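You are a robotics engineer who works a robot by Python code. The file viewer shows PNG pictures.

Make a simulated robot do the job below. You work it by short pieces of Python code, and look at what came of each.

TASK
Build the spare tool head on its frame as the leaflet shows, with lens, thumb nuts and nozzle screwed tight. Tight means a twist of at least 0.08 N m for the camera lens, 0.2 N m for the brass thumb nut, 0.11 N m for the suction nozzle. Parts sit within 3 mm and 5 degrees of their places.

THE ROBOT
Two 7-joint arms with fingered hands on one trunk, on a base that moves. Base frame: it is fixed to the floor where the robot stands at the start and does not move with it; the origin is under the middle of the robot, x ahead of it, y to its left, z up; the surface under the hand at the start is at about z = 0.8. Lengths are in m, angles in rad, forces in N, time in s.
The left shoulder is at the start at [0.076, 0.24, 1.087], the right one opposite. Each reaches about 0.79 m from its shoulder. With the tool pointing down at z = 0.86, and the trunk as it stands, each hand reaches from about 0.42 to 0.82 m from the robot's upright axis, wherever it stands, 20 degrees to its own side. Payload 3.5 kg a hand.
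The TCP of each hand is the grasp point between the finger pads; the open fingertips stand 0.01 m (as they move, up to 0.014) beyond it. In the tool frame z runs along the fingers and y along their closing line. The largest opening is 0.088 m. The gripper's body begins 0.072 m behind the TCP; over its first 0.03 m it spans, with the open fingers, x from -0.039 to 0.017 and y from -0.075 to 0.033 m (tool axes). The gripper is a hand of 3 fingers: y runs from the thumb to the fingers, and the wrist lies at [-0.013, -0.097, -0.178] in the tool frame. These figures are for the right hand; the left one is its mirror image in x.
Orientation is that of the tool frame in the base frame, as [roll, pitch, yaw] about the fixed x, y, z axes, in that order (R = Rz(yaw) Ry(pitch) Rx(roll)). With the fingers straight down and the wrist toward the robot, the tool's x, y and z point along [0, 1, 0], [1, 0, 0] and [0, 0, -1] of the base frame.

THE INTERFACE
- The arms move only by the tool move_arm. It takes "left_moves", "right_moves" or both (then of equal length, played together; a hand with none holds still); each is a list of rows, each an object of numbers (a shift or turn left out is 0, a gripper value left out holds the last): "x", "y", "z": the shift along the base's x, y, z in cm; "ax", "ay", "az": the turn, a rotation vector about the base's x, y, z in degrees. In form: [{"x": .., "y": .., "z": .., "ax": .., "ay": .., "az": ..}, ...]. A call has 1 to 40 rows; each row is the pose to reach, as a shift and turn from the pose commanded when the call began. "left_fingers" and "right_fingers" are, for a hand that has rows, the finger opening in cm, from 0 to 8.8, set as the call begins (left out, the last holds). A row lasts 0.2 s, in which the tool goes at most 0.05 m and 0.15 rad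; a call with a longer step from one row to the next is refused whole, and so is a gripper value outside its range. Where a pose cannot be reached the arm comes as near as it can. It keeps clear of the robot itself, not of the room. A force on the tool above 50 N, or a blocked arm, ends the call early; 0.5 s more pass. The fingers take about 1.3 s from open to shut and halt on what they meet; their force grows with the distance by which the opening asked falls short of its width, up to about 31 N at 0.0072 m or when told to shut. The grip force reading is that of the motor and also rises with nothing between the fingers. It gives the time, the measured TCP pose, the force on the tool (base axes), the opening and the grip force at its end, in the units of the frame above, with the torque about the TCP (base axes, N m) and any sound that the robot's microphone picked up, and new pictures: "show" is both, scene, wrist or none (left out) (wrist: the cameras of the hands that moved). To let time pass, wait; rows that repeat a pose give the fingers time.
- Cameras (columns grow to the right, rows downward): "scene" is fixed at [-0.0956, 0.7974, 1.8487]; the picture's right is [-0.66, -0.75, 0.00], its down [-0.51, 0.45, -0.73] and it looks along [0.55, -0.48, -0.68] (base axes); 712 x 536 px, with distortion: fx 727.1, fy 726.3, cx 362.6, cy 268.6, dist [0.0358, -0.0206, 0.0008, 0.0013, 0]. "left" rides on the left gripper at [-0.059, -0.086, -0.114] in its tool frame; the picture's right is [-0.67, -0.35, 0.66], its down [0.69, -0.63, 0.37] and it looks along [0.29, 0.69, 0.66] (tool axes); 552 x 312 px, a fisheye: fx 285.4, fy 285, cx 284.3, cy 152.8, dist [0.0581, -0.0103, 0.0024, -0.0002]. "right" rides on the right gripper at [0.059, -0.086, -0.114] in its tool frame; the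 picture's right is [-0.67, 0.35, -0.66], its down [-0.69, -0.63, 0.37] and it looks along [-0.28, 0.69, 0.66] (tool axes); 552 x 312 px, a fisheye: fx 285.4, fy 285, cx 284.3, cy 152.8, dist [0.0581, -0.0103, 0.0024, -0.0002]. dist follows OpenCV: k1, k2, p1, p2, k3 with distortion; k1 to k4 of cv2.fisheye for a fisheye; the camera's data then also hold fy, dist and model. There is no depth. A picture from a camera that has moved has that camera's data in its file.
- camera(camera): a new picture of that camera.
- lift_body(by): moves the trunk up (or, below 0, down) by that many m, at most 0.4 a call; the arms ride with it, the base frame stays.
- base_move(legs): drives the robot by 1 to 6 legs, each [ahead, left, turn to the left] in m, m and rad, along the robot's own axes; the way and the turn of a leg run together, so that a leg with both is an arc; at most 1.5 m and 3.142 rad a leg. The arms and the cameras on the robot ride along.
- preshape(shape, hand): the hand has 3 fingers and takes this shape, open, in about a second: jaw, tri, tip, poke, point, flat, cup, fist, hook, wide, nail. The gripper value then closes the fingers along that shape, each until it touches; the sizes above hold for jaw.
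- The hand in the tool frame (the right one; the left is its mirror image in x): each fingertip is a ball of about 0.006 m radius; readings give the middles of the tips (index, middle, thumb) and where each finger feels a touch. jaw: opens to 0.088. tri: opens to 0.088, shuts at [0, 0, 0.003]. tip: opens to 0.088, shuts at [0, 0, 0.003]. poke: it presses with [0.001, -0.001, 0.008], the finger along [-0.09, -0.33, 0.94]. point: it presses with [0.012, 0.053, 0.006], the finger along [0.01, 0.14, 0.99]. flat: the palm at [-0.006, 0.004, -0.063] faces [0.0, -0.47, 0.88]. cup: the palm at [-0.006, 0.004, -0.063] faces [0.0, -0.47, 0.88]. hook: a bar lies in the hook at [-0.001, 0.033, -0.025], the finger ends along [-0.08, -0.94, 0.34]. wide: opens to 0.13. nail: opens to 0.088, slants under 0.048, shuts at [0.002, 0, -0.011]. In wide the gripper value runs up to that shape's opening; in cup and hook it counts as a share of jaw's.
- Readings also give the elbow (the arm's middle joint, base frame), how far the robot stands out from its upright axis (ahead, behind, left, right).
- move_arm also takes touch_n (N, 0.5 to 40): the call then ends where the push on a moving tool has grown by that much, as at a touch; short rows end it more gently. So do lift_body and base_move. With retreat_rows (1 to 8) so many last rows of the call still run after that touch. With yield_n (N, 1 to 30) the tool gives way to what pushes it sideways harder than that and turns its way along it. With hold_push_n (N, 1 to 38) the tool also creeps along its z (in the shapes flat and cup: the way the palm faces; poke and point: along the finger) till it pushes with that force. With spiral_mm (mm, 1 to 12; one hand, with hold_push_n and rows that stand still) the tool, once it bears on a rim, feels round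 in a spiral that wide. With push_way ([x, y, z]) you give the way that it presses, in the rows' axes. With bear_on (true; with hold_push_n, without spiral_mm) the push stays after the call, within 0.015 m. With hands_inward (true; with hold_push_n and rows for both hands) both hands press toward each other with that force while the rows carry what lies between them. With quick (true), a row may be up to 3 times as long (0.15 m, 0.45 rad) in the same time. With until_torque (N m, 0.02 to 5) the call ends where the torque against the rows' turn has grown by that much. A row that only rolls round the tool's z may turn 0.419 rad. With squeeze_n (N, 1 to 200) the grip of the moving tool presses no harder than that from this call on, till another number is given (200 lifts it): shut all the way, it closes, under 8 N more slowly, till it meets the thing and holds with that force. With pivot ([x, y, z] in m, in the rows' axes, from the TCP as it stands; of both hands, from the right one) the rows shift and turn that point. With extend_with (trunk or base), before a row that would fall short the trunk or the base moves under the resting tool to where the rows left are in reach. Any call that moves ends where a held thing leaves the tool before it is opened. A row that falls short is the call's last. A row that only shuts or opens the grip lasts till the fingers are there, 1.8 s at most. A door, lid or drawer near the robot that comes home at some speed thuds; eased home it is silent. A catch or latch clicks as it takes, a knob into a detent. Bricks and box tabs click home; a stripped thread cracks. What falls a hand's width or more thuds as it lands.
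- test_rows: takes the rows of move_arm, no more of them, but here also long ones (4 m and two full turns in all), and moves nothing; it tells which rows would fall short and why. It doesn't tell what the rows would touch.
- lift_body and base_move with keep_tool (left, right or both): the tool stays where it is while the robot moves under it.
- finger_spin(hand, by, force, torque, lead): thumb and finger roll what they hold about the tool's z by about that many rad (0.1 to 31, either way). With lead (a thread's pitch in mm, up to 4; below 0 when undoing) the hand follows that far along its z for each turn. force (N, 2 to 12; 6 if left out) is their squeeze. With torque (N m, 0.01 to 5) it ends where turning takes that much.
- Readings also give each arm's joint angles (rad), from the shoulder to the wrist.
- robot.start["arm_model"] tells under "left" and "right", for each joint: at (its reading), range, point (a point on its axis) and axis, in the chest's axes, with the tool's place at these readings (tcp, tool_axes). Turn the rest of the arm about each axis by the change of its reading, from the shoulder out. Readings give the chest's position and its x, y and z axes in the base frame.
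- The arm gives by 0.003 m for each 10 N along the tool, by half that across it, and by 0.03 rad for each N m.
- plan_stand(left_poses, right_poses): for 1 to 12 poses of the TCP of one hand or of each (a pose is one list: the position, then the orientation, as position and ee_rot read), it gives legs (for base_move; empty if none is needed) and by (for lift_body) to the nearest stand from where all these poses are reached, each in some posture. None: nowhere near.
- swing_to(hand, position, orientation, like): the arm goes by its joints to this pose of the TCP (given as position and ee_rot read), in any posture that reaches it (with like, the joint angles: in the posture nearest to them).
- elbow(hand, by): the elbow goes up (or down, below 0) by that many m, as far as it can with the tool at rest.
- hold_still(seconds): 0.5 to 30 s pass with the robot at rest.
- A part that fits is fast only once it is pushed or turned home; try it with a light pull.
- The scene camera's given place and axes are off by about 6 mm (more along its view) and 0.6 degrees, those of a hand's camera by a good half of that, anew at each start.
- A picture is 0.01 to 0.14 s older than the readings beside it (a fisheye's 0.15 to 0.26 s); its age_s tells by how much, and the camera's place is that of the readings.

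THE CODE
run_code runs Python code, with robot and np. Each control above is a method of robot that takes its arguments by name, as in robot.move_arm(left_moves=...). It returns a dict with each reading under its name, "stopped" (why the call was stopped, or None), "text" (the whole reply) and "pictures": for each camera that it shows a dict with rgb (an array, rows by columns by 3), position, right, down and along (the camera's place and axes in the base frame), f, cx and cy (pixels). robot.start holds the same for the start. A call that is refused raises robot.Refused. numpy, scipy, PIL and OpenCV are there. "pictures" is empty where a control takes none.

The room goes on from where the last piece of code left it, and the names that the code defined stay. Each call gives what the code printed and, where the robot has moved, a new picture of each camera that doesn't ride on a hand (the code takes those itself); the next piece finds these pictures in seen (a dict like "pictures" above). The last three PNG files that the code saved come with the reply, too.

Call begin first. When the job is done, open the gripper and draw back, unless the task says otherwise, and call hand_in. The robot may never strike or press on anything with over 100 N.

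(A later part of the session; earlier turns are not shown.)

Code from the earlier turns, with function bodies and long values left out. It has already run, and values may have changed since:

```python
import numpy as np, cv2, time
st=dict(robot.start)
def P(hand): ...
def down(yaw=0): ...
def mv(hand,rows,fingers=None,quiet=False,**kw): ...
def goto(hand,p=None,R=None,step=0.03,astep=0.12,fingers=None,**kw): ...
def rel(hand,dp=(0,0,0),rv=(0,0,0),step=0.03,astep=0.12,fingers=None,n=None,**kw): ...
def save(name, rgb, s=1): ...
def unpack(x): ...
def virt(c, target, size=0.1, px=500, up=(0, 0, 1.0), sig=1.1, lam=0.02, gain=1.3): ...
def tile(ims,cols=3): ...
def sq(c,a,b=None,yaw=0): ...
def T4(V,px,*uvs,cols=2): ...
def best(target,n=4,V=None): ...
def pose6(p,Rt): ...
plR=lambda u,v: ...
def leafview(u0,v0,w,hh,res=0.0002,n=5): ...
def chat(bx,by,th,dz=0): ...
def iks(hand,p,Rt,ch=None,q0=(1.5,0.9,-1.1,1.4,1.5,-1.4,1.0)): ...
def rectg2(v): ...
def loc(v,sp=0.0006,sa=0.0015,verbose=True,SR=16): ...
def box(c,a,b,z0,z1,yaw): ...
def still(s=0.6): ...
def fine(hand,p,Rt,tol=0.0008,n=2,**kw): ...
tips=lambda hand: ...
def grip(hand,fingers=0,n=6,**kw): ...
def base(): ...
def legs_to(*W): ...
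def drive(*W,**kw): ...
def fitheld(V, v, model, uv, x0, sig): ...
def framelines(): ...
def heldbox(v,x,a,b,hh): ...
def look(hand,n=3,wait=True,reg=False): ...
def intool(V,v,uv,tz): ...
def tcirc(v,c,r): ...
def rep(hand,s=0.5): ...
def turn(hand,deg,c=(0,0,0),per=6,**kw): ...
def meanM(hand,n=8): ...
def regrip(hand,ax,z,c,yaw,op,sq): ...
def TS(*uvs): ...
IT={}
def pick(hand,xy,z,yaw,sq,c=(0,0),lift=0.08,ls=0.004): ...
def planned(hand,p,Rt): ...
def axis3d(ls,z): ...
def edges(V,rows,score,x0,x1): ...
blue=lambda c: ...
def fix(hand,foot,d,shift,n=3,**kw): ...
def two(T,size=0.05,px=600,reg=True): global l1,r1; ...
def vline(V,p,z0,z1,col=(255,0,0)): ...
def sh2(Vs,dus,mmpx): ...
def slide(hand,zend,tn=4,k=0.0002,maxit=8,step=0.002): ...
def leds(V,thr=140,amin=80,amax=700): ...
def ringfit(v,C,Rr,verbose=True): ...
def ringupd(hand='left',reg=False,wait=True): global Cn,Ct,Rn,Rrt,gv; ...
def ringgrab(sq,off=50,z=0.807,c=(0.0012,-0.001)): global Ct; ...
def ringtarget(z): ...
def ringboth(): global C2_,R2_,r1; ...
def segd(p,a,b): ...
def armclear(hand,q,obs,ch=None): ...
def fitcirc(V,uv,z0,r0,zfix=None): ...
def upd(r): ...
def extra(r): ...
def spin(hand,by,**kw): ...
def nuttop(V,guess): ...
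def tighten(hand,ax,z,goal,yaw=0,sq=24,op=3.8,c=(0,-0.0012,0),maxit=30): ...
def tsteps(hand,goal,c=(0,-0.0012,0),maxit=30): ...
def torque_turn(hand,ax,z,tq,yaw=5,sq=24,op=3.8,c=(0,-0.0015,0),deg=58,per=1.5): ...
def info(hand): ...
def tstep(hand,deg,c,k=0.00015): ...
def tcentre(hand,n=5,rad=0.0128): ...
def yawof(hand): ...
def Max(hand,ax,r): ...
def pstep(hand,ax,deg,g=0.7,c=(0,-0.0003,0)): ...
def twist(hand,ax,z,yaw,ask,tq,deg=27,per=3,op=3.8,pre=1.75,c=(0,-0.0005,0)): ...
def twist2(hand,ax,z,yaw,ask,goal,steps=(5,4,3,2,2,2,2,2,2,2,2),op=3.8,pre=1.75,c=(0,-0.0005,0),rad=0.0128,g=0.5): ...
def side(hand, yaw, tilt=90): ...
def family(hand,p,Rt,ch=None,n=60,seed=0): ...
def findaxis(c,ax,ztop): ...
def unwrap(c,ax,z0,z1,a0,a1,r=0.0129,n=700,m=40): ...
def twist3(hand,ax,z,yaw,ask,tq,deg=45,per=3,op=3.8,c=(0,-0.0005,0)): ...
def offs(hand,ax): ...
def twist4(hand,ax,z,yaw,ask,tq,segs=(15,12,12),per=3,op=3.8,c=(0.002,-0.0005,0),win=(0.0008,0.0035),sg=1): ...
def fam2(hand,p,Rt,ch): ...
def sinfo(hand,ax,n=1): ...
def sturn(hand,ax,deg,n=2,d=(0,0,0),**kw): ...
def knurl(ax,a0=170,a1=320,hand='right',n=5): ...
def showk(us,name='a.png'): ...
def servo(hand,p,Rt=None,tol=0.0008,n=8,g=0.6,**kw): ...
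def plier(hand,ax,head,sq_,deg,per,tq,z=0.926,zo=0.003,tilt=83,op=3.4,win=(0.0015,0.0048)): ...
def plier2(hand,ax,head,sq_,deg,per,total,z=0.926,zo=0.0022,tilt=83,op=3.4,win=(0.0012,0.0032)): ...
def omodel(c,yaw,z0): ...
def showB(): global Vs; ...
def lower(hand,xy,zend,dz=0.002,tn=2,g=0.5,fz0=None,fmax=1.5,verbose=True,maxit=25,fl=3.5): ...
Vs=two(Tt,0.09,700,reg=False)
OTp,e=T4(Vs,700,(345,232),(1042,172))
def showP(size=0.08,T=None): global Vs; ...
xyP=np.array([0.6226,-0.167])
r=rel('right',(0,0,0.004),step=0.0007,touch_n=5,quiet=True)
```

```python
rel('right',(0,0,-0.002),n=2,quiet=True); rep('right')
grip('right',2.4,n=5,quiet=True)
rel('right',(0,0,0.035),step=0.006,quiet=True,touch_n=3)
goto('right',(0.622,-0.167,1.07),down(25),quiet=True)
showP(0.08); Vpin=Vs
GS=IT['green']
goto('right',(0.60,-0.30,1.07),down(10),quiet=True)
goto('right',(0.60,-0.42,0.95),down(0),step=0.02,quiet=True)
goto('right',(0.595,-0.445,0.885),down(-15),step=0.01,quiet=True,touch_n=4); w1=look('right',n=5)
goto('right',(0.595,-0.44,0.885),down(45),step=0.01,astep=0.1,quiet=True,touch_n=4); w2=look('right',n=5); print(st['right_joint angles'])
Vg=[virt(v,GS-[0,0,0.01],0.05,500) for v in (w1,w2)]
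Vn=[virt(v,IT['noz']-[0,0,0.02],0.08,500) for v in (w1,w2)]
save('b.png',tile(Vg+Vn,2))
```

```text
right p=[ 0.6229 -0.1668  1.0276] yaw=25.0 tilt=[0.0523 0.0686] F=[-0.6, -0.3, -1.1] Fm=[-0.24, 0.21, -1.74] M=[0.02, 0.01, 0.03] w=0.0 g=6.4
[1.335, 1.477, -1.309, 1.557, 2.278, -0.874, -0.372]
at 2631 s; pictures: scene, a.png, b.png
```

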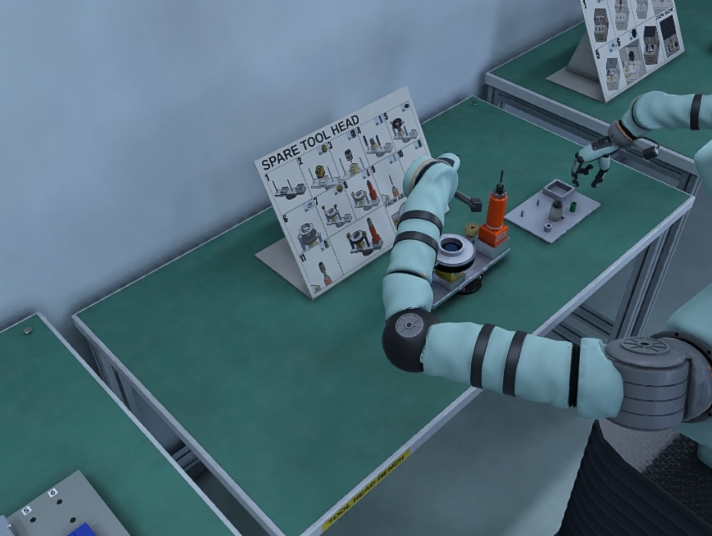

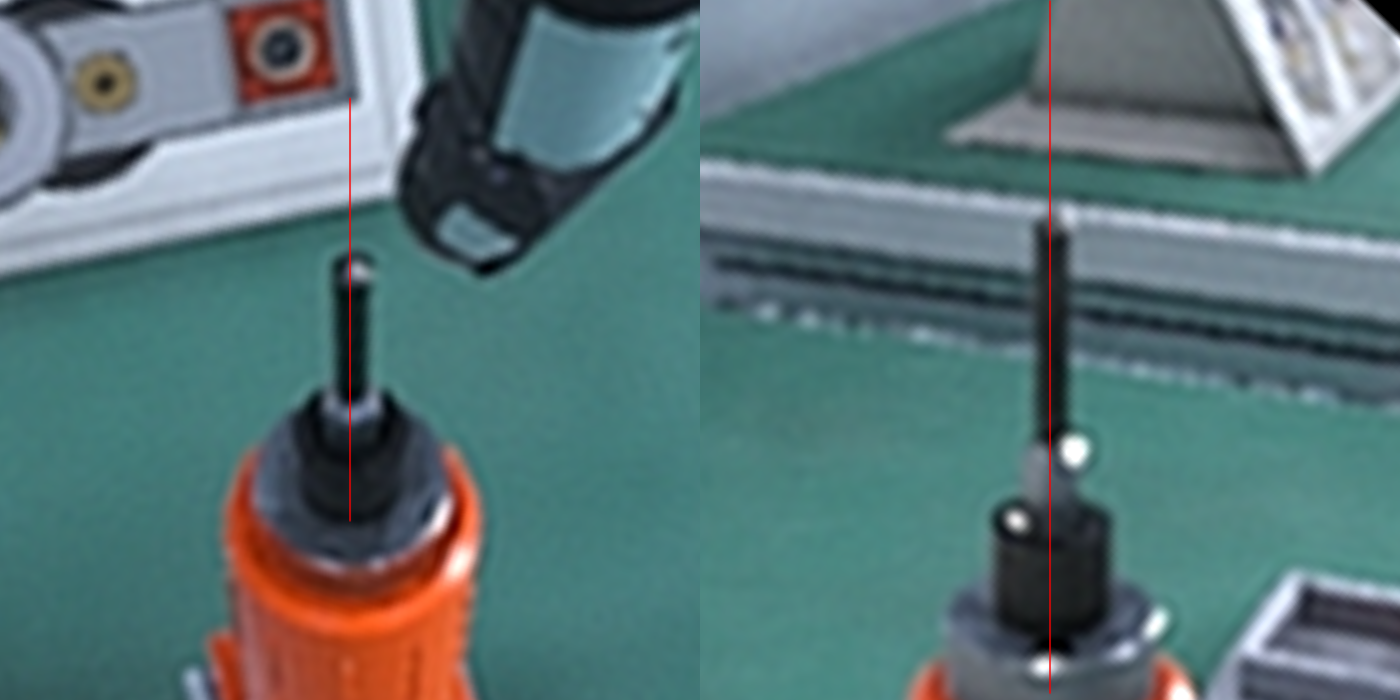

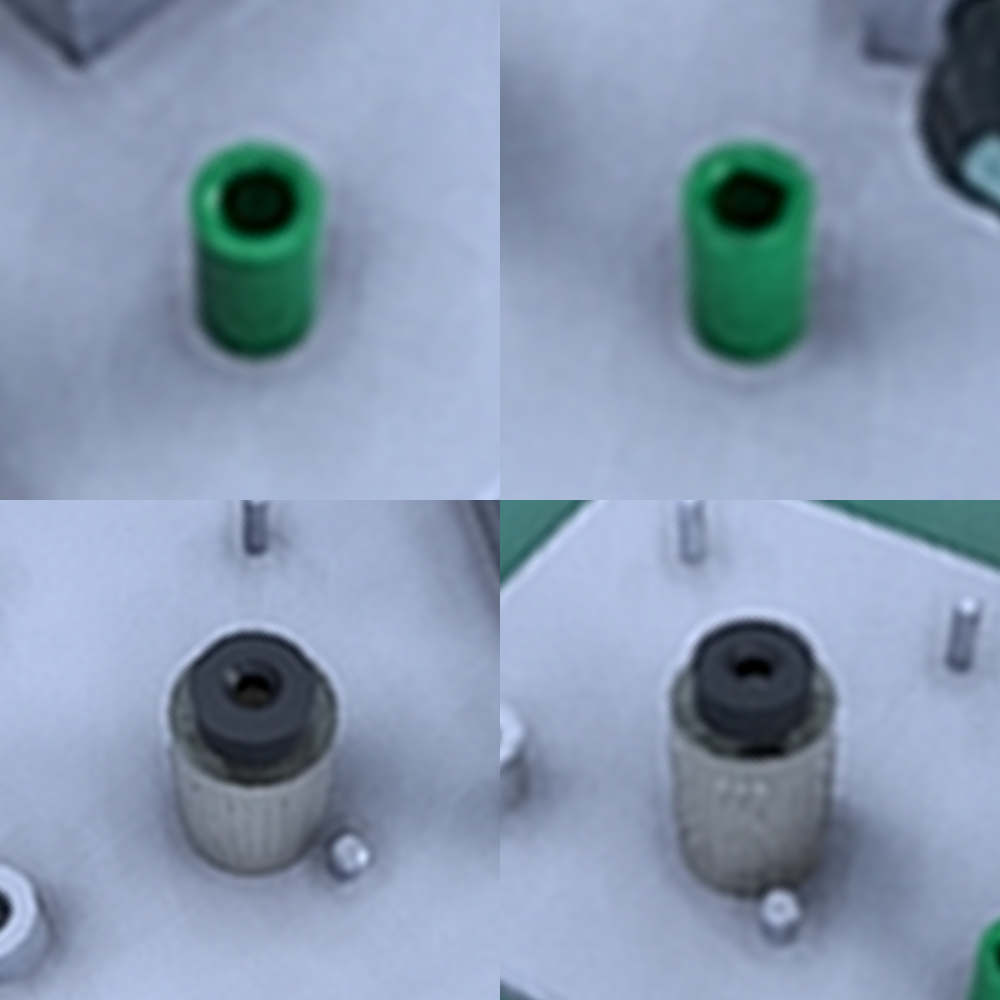

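```python
gt,e=T4(Vg,500,(258,202),(748,201)); print(gt,e)
nt,e=T4(Vn,500,(252,183),(752,165)); print(nt,e)
ptop,e=T4(Vpin,700,(353,272),(1052,218)); print('pin top',ptop,e)
goto('right',(0.60,-0.435,0.89),down(5),astep=0.1,quiet=True)
upd(robot.preshape(shape='tri',hand='right')); grip('right',2.4,n=4,quiet=True); print(st['right_joint angles'])
Rg=down(5); cg=np.array([0,-0.002,0]); pg=np.r_[gt[:2],0.8255]-Rg@cg
servo('right',pg+[0,0,0.022],Rg,step=0.008,touch_n=3)
print(servo('right',pg,Rg,tol=0.0007,step=0.003,touch_n=2.5),P('right'))
v=look('right',n=3); Va=virt(v,gt,0.06,600)
grip('right',0,n=9,quiet=True,squeeze_n=5); tcentre('right',3,rad=0.0063)
v=look('right',n=3); Vb_=virt(v,gt,0.06,600)
save('a.png',tile([vline(V,gt,0.80,0.85) for V in (Va,Vb_)],2))
```

```text
[ 0.6056 -0.4298  0.8293] [0. 0.]
[ 0.6148 -0.3768  0.8511] [0.3 0.3]
pin top [ 0.6213 -0.1682  1.0306] [0.1 0.1]
[1.506, 1.524, -1.499, 1.833, 1.431, -0.845, 1.007]
False [ 0.6078 -0.4307  0.8262]
  touch [[5.1, 6.0, 3.8], [-3.9, 3.6, 3.8], [0.2, -6.3, 3.3]] c [1.6 0.3] world [ 0.6081 -0.4291] | tips c [ 2.4  0.2 11. ] [ 0.6079 -0.4283] F [0.21, -0.05, -0.17] g 4.9
at 2659 s; pictures: scene, a.png
```

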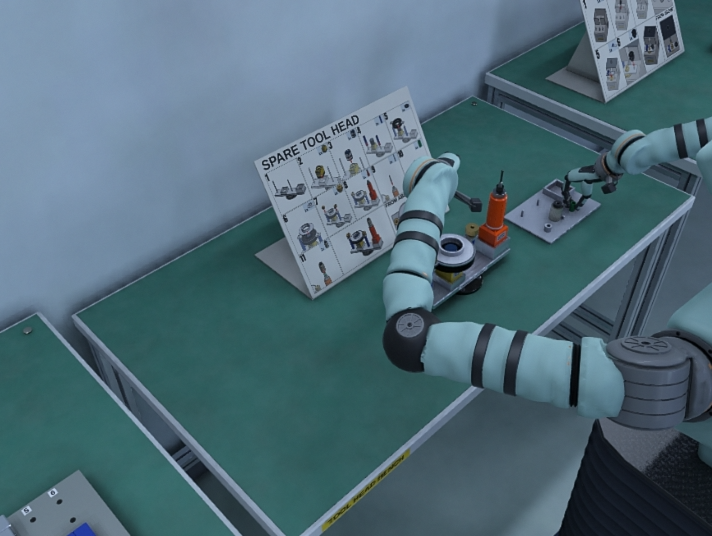

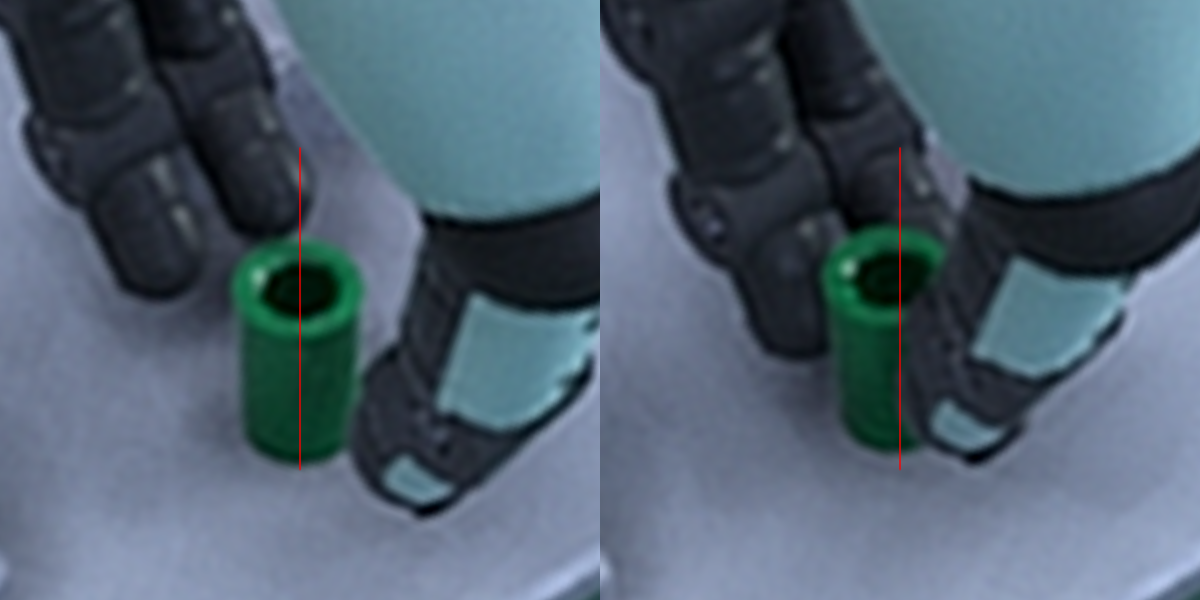

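```python
pgg=P('right').copy()
r=rel('right',(0,0,0.022),step=0.002,touch_n=3,quiet=True); print(r['stopped']); tcentre('right',2,rad=0.0063)
v=look('right',n=3); save('b.png',virt(v,P('right')-[0,0,0.015],0.07,500)['rgb'])
if st['right_touch'] and sum(t is not None for t in st['right_touch'])>=2 and not r['stopped']:
    goto('right',(0.605,-0.42,0.95),Rg,step=0.012,quiet=True)
    goto('right',(0.61,-0.29,1.08),down(25),step=0.02,quiet=True)
    goto('right',(0.621,-0.169,1.08),down(25),step=0.015,quiet=True)
    servo('right',(0.621,-0.169,1.060),down(25),tol=0.001,n=3,step=0.004,touch_n=2); rep('right'); print(st['right_joint angles'])
    showP(0.06,np.array([OTp[0],OTp[1],1.035]))
```

```text
None
  touch [[5.6, 6.0, 4.4], [-4.3, 5.4, 3.3], [-0.4, -5.1, 3.0]] c [0.8 1.5] world [ 0.61   -0.4287] | tips c [ 0.7  0.9 11.3] [ 0.6094 -0.4289] F [0.22, 0.13, -0.43] g 4.7
  right p=[ 0.6208 -0.1687  1.0599] yaw=24.7 tilt=[-0.0042 -0.0019] F=[-0.7, 0.2, -0.2] Fm=[0.02, 0.06, -0.16] M=[-0.01, 0.0, -0.01] w=0.0039 g=4.9
[1.99, 0.995, -1.422, 1.635, 1.869, -1.278, 1.077]
at 2674 s; pictures: scene, b.png, a.png
```

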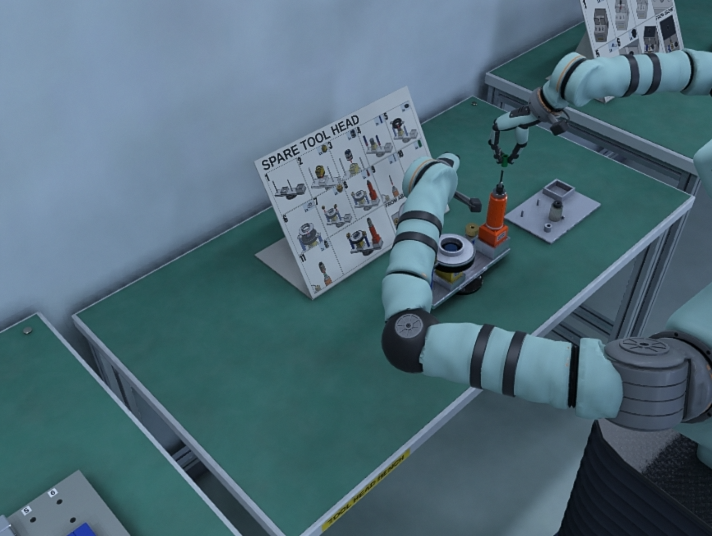

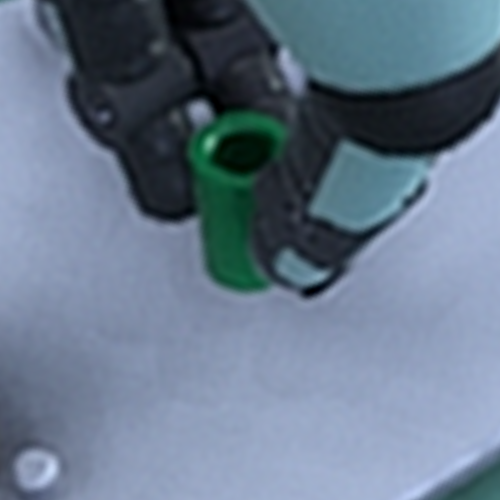

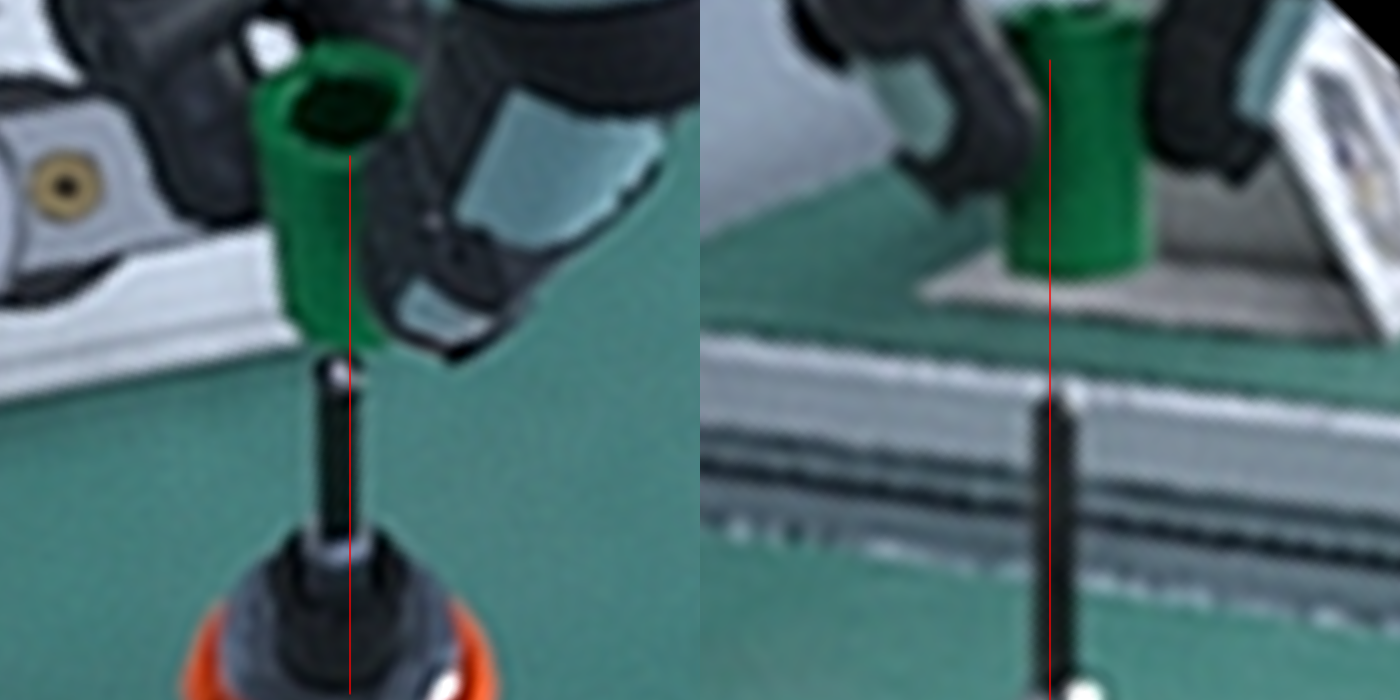

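```python
foot,e=T4(Vs,700,(354,292),(1078,262)); print(foot,e)
p_,d_=axis3d([(Vs[0],(343,107),(354,292)),(Vs[1],(375,15),(378,262))],foot[2]); print(p_,d_)
shift=sh2(Vs,[342-354,1055-1078],0.06/0.7); print(shift)
fix('right',p_,d_,shift+[0,0,-0.005],n=4); still(0.6); rep('right'); showP(0.06,np.array([OTp[0],OTp[1],1.035]))
```

```text
[ 0.6197 -0.1682  1.0434] [1. 1.]
[ 0.6186 -0.1678  1.0434] [-0.0024  0.0387  0.9992]
[0.0018 0.0007 0.    ]
  right p=[ 0.6227 -0.1687  1.0549] yaw=24.6 tilt=[-0.0033  0.0326] F=[-1.2, 0.7, 0.2] Fm=[-0.26, 0.11, 0.11] M=[0.02, -0.02, 0.04] w=0.0022 g=3.6
at 2677 s; pictures: scene, a.png
```

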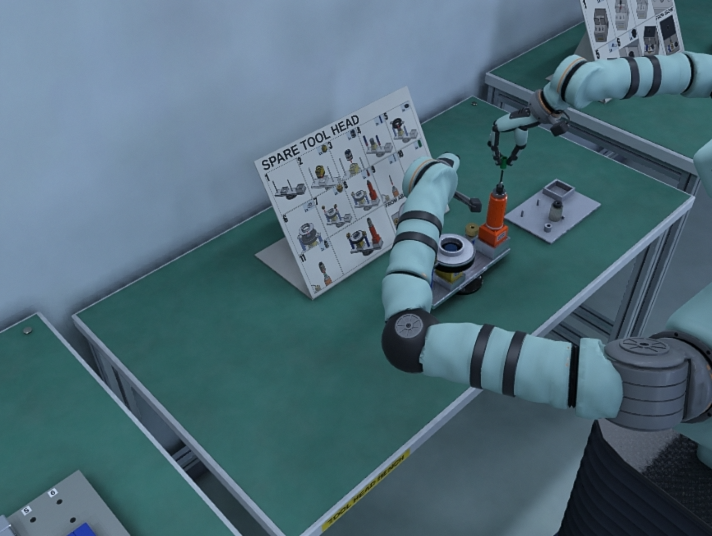

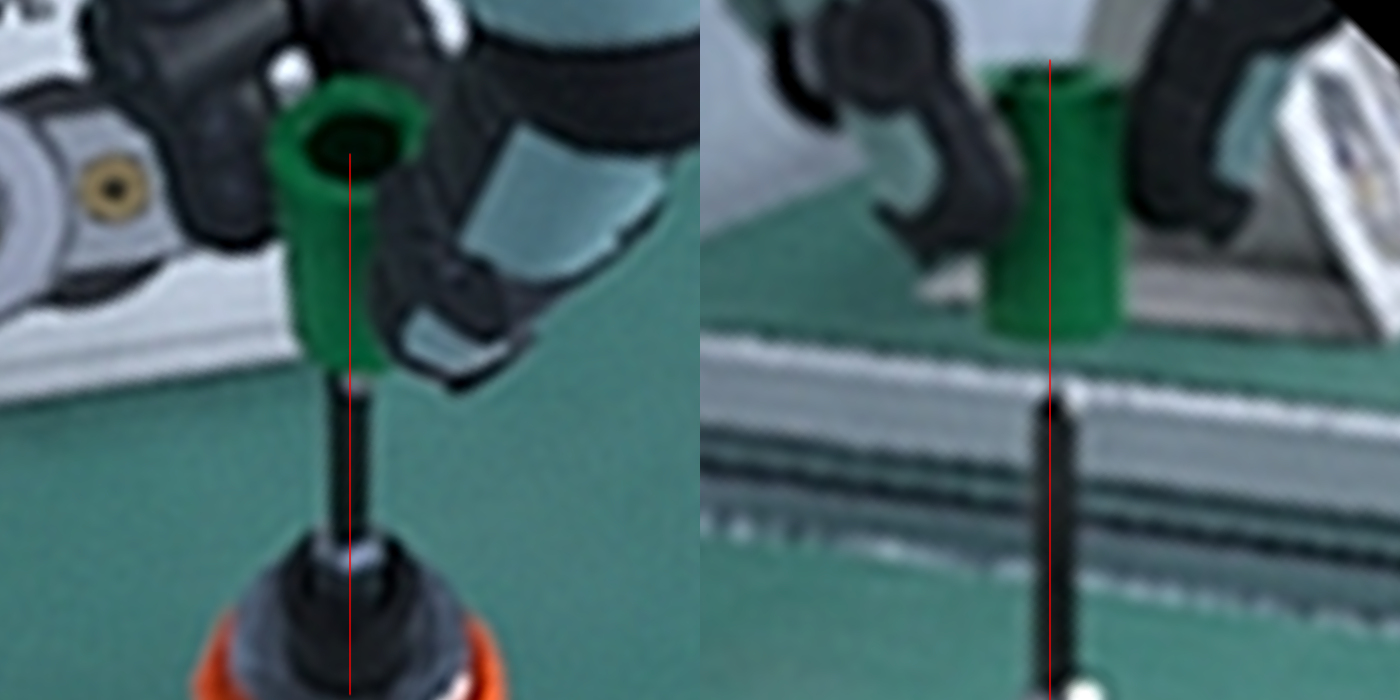

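```python
xyG=(P('right')+sh2(Vs,[-6,1],0.06/0.7))[:2]; print(xyG)
print(lower('right',xyG,1.024,dz=0.003,tn=1.5,fz0=0,fmax=1.0,fl=1.8))
showP(0.06,np.array([OTp[0],OTp[1],1.012]))
```

```text
[ 0.6223 -0.1681]
    [ 0.6214 -0.1674  1.052 ] [ 0.21 -0.03 -0.3 ] 
    [ 0.6235 -0.1677  1.05  ] [-0.05  0.09  0.11] 
    [ 0.6225 -0.1683  1.0474] [ 0.   -0.16 -0.06] 
    [ 0.6224 -0.1693  1.0452] [ 0.07 -0.13  0.07] 
    [ 0.6227 -0.1679  1.0399] [0.66 0.29 0.32] 
    [ 0.6221 -0.1682  1.0386] [-0.08 -0.08  0.24] 
    [ 0.6207 -0.169   1.0339] [ 0.27 -0.11 -0.28] 
    [ 0.6224 -0.169   1.032 ] [0.22 0.27 0.13] 
    [ 0.6227 -0.168   1.0283] [-0.14  0.27  0.12] 
    [ 0.6224 -0.1674  1.0272] [-0.29 -0.17  0.34] 
    [ 0.6235 -0.1692  1.023 ] [0.41 0.11 0.2 ] 
end
at 2693 s; pictures: scene, a.png
```

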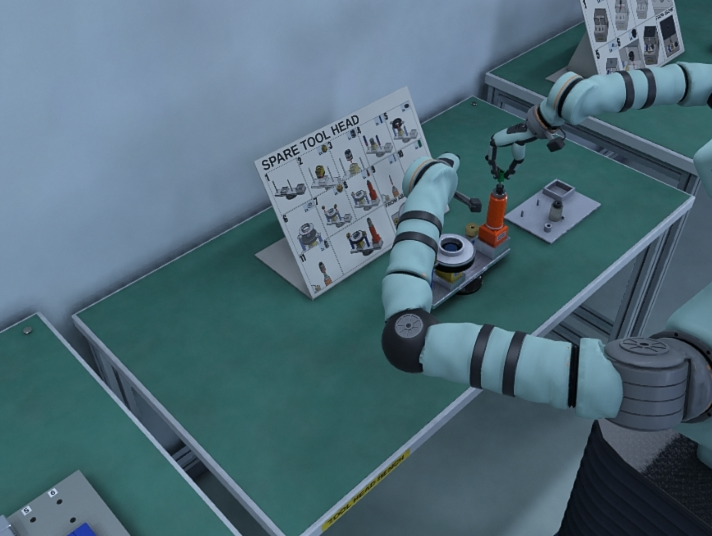

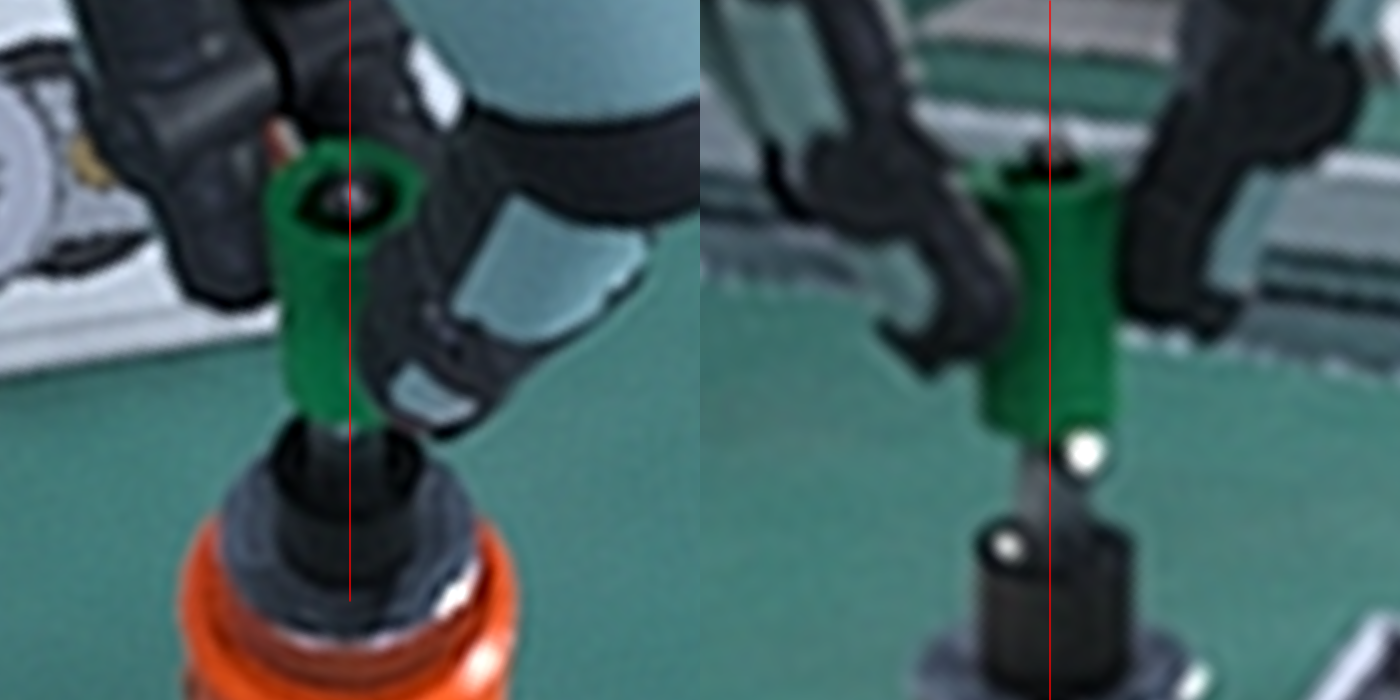

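```python
xyG=np.array([0.6226,-0.1688])
print(lower('right',xyG,1.006,dz=0.002,tn=1.5,fz0=0,fmax=1.0,fl=1.8))
showP(0.06,np.array([OTp[0],OTp[1],1.012]))
```

```text
[ 0.6217 -0.1674  1.0216] [0.38 0.17 0.01] 
    [ 0.6228 -0.1681  1.0207] [-0.13 -0.01  0.46] 
    [ 0.623  -0.1684  1.0169] [-0.7   0.22  0.19] STOP
    [ 0.6223 -0.1687  1.0173] [-0.59  0.17  0.32] 
    [ 0.6231 -0.1686  1.0147] [-0.45  0.41  0.57] 
    [ 0.6231 -0.1694  1.0106] [-0.7   0.21  0.34] 
    [ 0.6222 -0.1697  1.0108] [-0.12  0.1   0.87] STOP
    [ 0.6231 -0.1677  1.0092] [-0.01  0.12  2.36] STOP
touch
at 2705 s; pictures: scene, a.png
```

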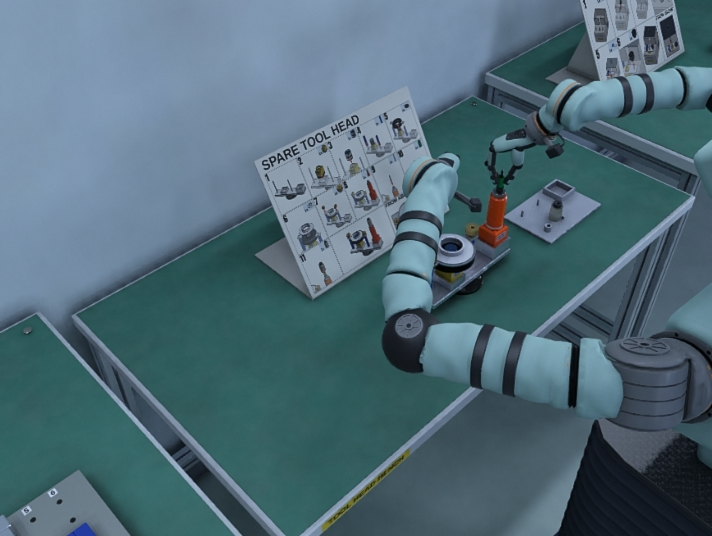

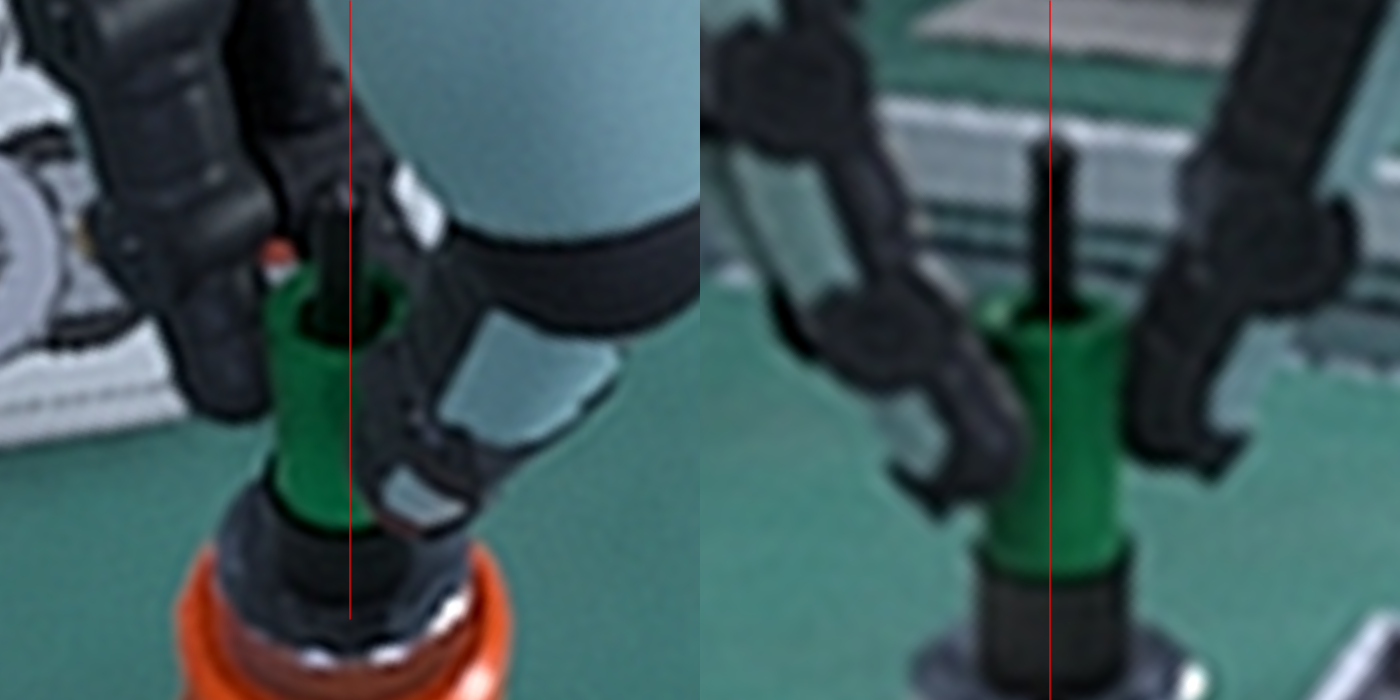

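```python
grip('right',2.8,n=5,quiet=True); rep('right')
rel('right',(0,0,0.055),step=0.006,quiet=True,touch_n=3)
showP(0.08); 
goto('right',(0.61,-0.30,1.07),down(10),quiet=True); grip('right',4.0,n=3,quiet=True)
Rn=down(5); cn=np.array([0,-0.001,0]); pn_=np.r_[nt[:2],0.8365]-Rn@cn
goto('right',pn_+[0,0,0.06],Rn,step=0.02,quiet=True)
servo('right',pn_+[0,0,0.035],Rn,step=0.008,touch_n=3,n=3)
print(servo('right',pn_,Rn,tol=0.0008,step=0.004,touch_n=2.5),P('right'),st['right_joint angles'])
v=look('right',n=3); Va=virt(v,nt-[0,0,0.015],0.08,600)
grip('right',0,n=9,quiet=True,squeeze_n=8); tcentre('right',3,rad=0.0128)
v=look('right',n=3); Vb_=virt(v,nt-[0,0,0.015],0.08,600)
save('b.png',tile([vline(V,nt,0.80,0.87) for V in (Va,Vb_)],2))
```

```text
right p=[ 0.6222 -0.1685  1.0088] yaw=24.6 tilt=[-0.0033  0.0326] F=[-0.3, 0.2, 0.3] Fm=[-0.16, 0.03, -0.05] M=[0.0, -0.01, -0.01] w=0.0301 g=0.0
True [ 0.6169 -0.3767  0.8357] [1.482, 1.311, -1.56, 1.773, 1.211, -0.853, 1.283]
  touch [[6.1, 12.0, 2.8], [-4.8, 11.6, 3.2], [1.2, -12.2, 2.1]] c [1.1 0.4] world [ 0.6173 -0.3756] | tips c [ 0.6  0.4 16.7] [ 0.6173 -0.3761] F [0.13, 0.16, 0.25] g 7.0
at 2739 s; pictures: scene, a.png, b.png
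```

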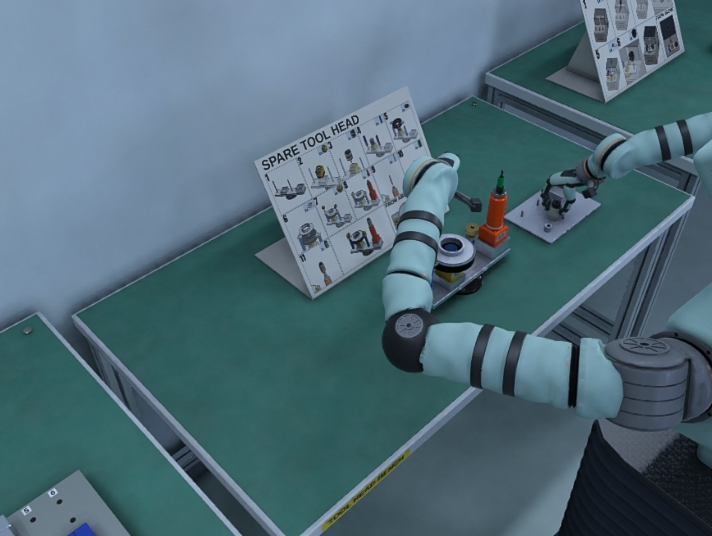

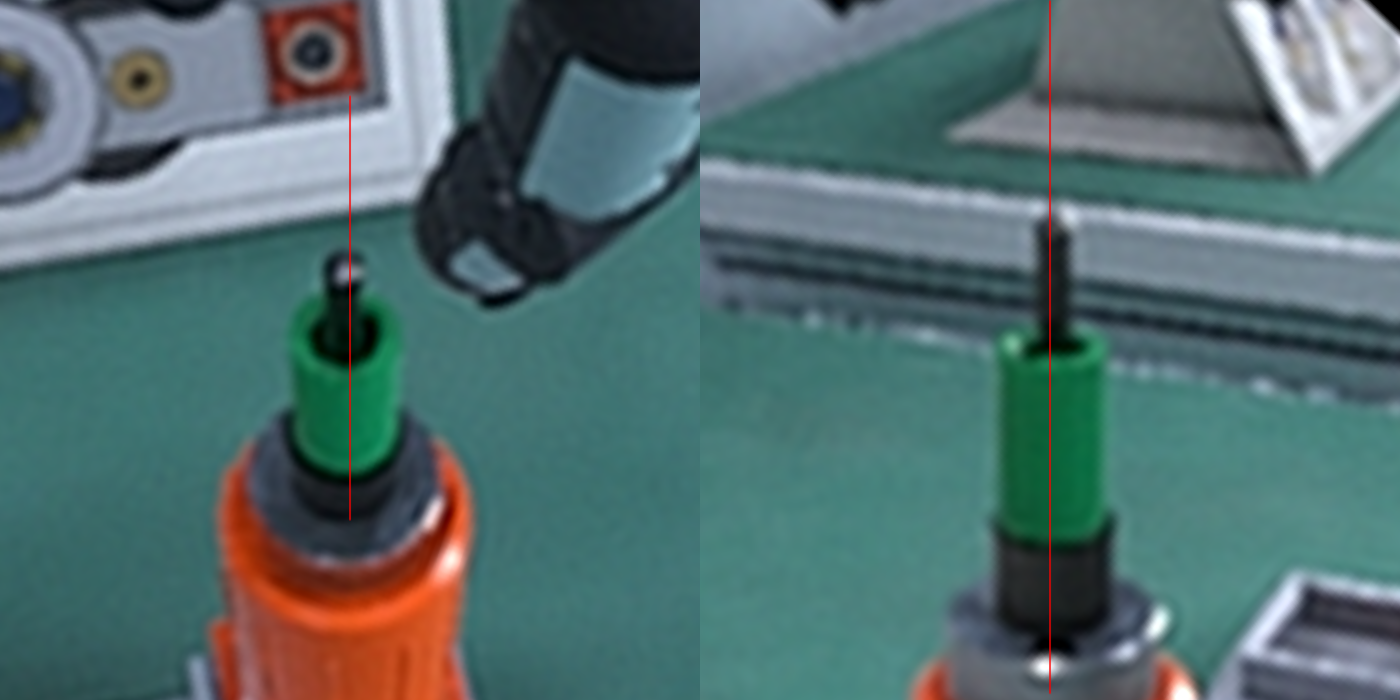

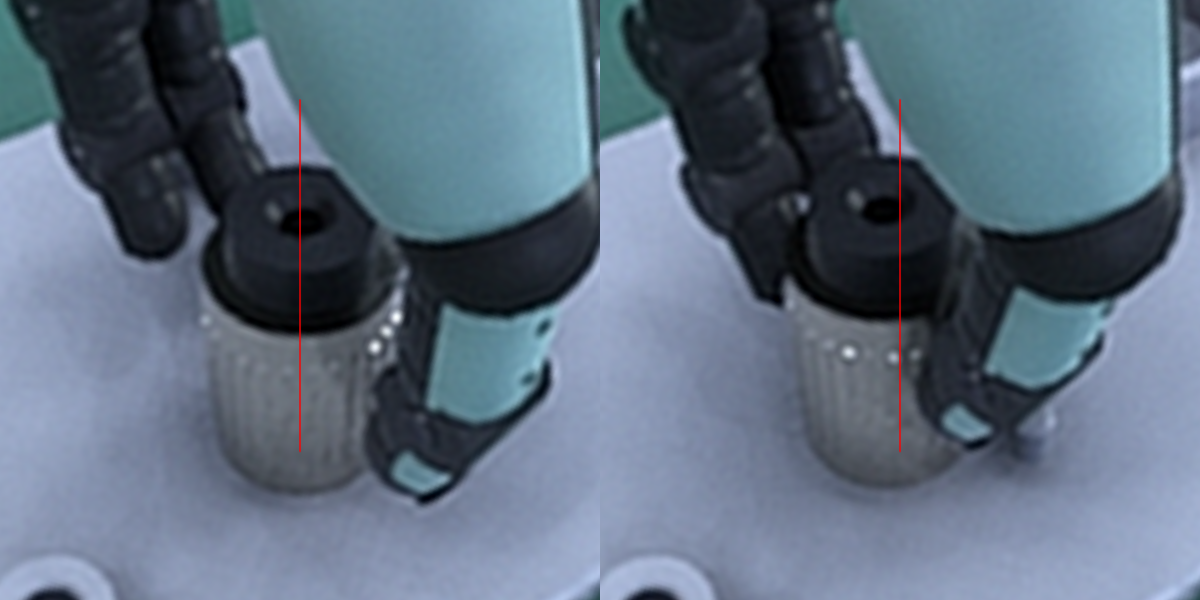

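```python
pgn=P('right').copy()
r=rel('right',(0,0,0.024),step=0.003,touch_n=4,quiet=True); print(r['stopped']); tcentre('right',2,rad=0.0128)
if st['right_touch'] and sum(t is not None for t in st['right_touch'])>=3 and not r['stopped']:
    goto('right',(0.61,-0.37,0.95),Rn,step=0.012,quiet=True)
    goto('right',(0.61,-0.29,1.09),down(30),step=0.02,quiet=True)
    goto('right',(0.621,-0.168,1.09),down(30),step=0.015,quiet=True)
    servo('right',(0.6215,-0.168,1.070),down(30),tol=0.001,n=3,step=0.004,touch_n=2); rep('right'); print(st['right_joint angles'])
    showP(0.08,np.array([OTp[0],OTp[1],1.04]))
```

```text
None
  touch [[6.3, 12.4, 3.4], [-5.2, 11.8, 2.7], [1.4, -12.2, 2.1]] c [1.2 0.7] world [ 0.6154 -0.377 ] | tips c [ 0.6  0.4 16.7] [ 0.6151 -0.3776] F [0.05, 0.5, -0.26] g 7.0
  right p=[ 0.6207 -0.1674  1.0704] yaw=30.1 tilt=[-0.0034  0.0027] F=[0.6, -0.2, -0.5] Fm=[0.07, 0.16, -0.46] M=[0.01, -0.02, 0.01] w=0.021 g=7.1
[2.019, 1.005, -1.426, 1.597, 1.953, -1.246, 0.918]
at 2755 s; pictures: scene, a.png
```

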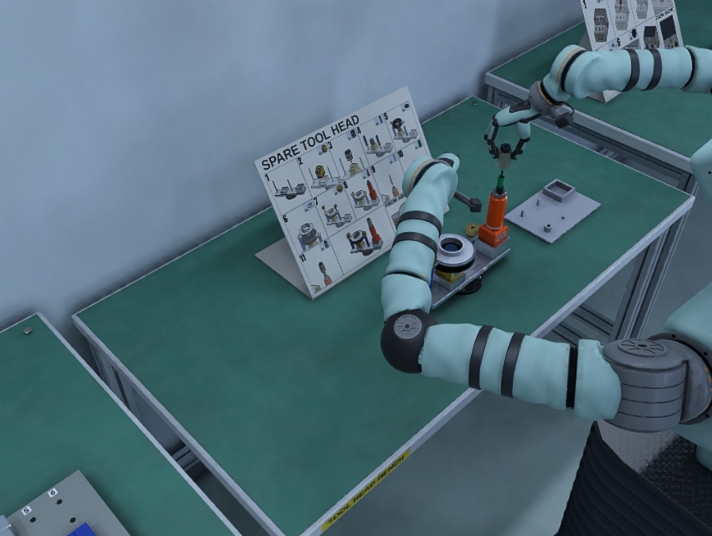

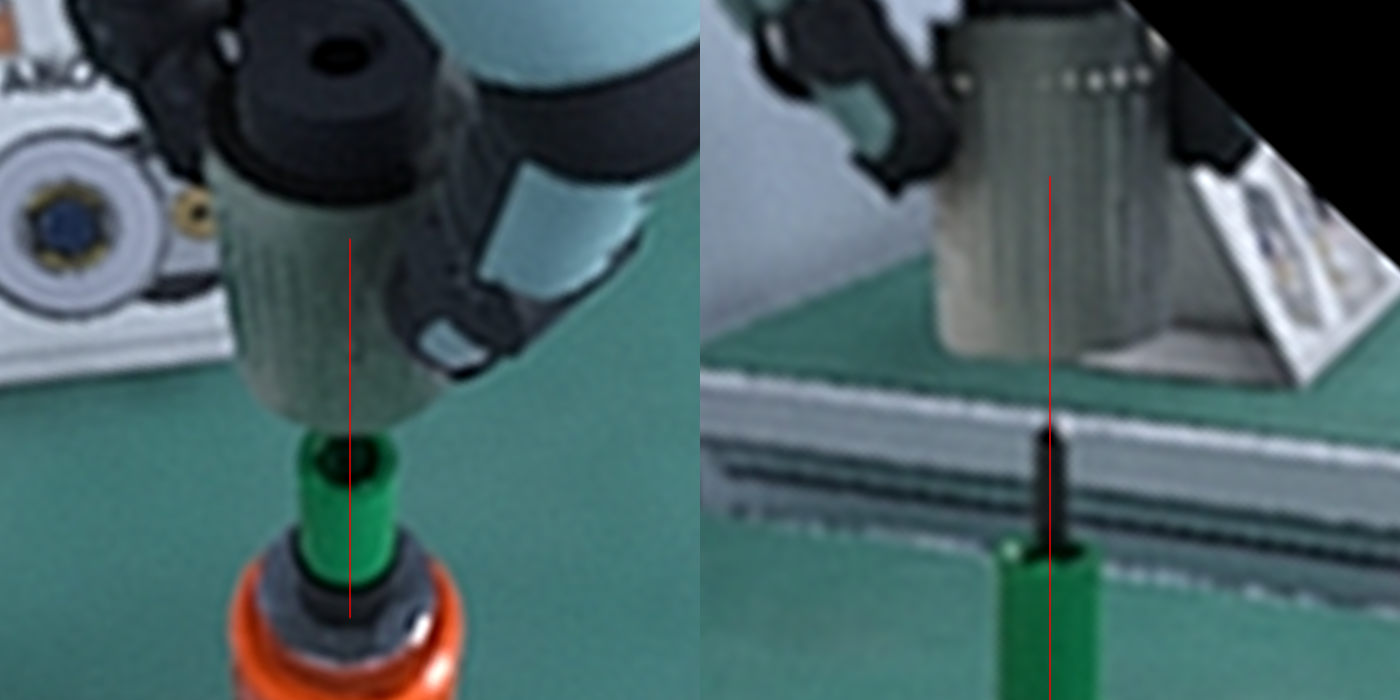

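```python
p_,d_=axis3d([(Vs[0],(340,55),(350,345)),(Vs[1],(346,20),(352,340))],1.040); print(p_,d_)
fix('right',p_,d_,sh2(Vs,[-2,0],0.114)+[0,0,-0.002],n=3); still(0.6); rep('right')
xyN=P('right')[:2].copy()
print(lower('right',xyN,1.050,dz=0.004,tn=1.5,fz0=-0.45,fmax=1.0,fl=1.8))
showP(0.08,np.array([OTp[0],OTp[1],1.025]))
```

```text
[ 0.6209 -0.1678  1.04  ] [0.0108 0.0197 0.9997]
  right p=[ 0.6208 -0.1682  1.0669] yaw=30.1 tilt=[0.0123 0.0199] F=[0.5, 1.0, -0.3] Fm=[0.03, 0.3, -0.55] M=[-0.01, -0.01, 0.0] w=0.0205 g=7.5
    [ 0.6211 -0.1694  1.0619] [ 0.04 -0.12 -0.6 ] 
    [ 0.6199 -0.1689  1.0577] [ 0.06  0.41 -0.61] 
    [ 0.6217 -0.1678  1.0544] [ 0.12 -0.18 -0.31] 
    [ 0.6219 -0.1676  1.0506] [-0.19 -0.2  -0.65] 
    [ 0.6208 -0.1695  1.0504] [-0.14 -0.33 -0.69] 
end
at 2765 s; pictures: scene, a.png
```

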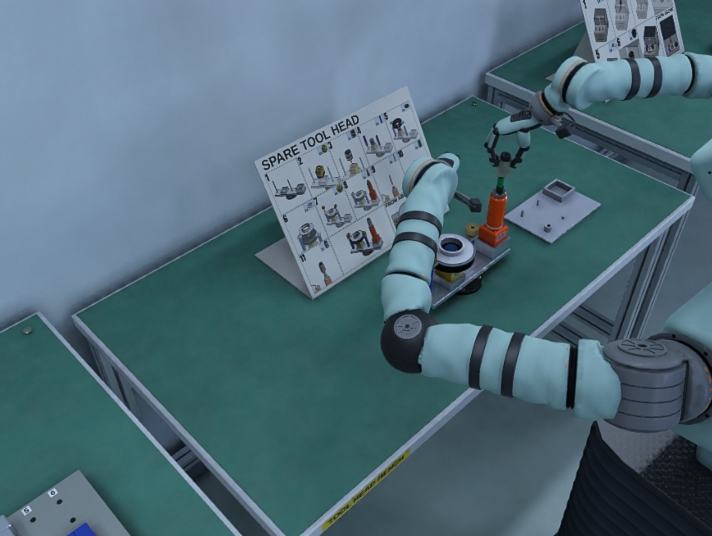

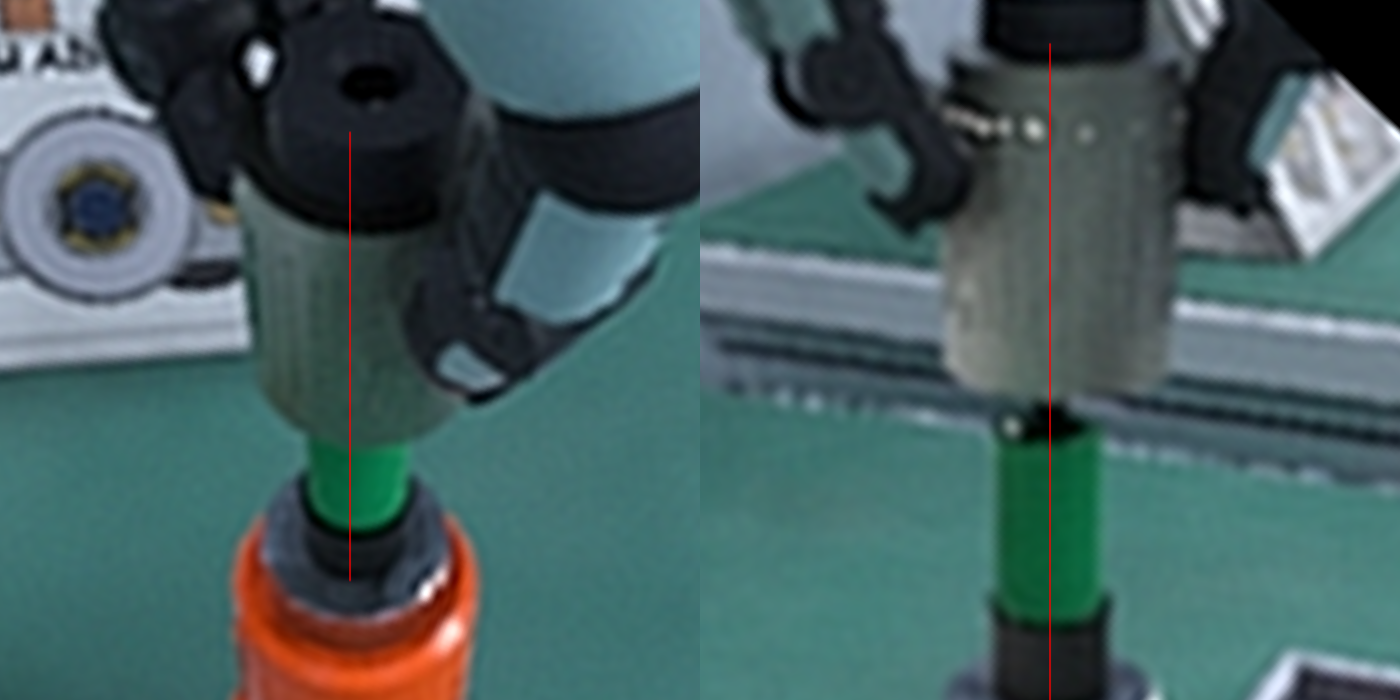

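```python
p_,d_=axis3d([(Vs[0],(371,83),(368,362)),(Vs[1],(364,60),(357,380))],1.020); print(p_,d_)
dsh=sh2(Vs,[-10,-8],0.114); print(dsh)
d_=(d_+[0,0,1.0]); d_/=np.linalg.norm(d_)
xyN=(P('right')+dsh)[:2]-d_[:2]*0.03
fix('right',p_,d_,dsh,n=2); servo('right',np.r_[xyN,1.0495],None,tol=0.0006,n=4); print(xyN,P('right'))
print(lower('right',xyN,1.028,dz=0.003,tn=1.5,fz0=-0.45,fmax=1.0,fl=1.8))
showP(0.08,np.array([OTp[0],OTp[1],1.01]))
```

```text
[ 0.6214 -0.1699  1.02  ] [-0.0238  0.0044  0.9997]
[0.0005 0.0011 0.    ]
[ 0.6216 -0.1684] [ 0.6214 -0.1685  1.049 ]
    [ 0.6214 -0.1676  1.0472] [ 0.03  0.16 -0.58] 
    [ 0.6213 -0.1679  1.0445] [-0.04 -0.02 -0.27] 
    [ 0.6226 -0.1682  1.0411] [ 0.16  0.3  -0.72] 
    [ 0.6202 -0.1678  1.0376] [-0.01 -0.25 -0.47] 
    [ 0.6224 -0.1674  1.0357] [ 0.36  0.22 -0.57] 
    [ 0.6204 -0.1705  1.0324] [ 0.07  0.19 -0.43] 
    [ 0.62   -0.1673  1.0293] [-0.03  0.16 -0.23] 
    [ 0.6226 -0.1668  1.0277] [ 0.03 -0.43 -0.29] 
end
at 2779 s; pictures: scene, a.png
```

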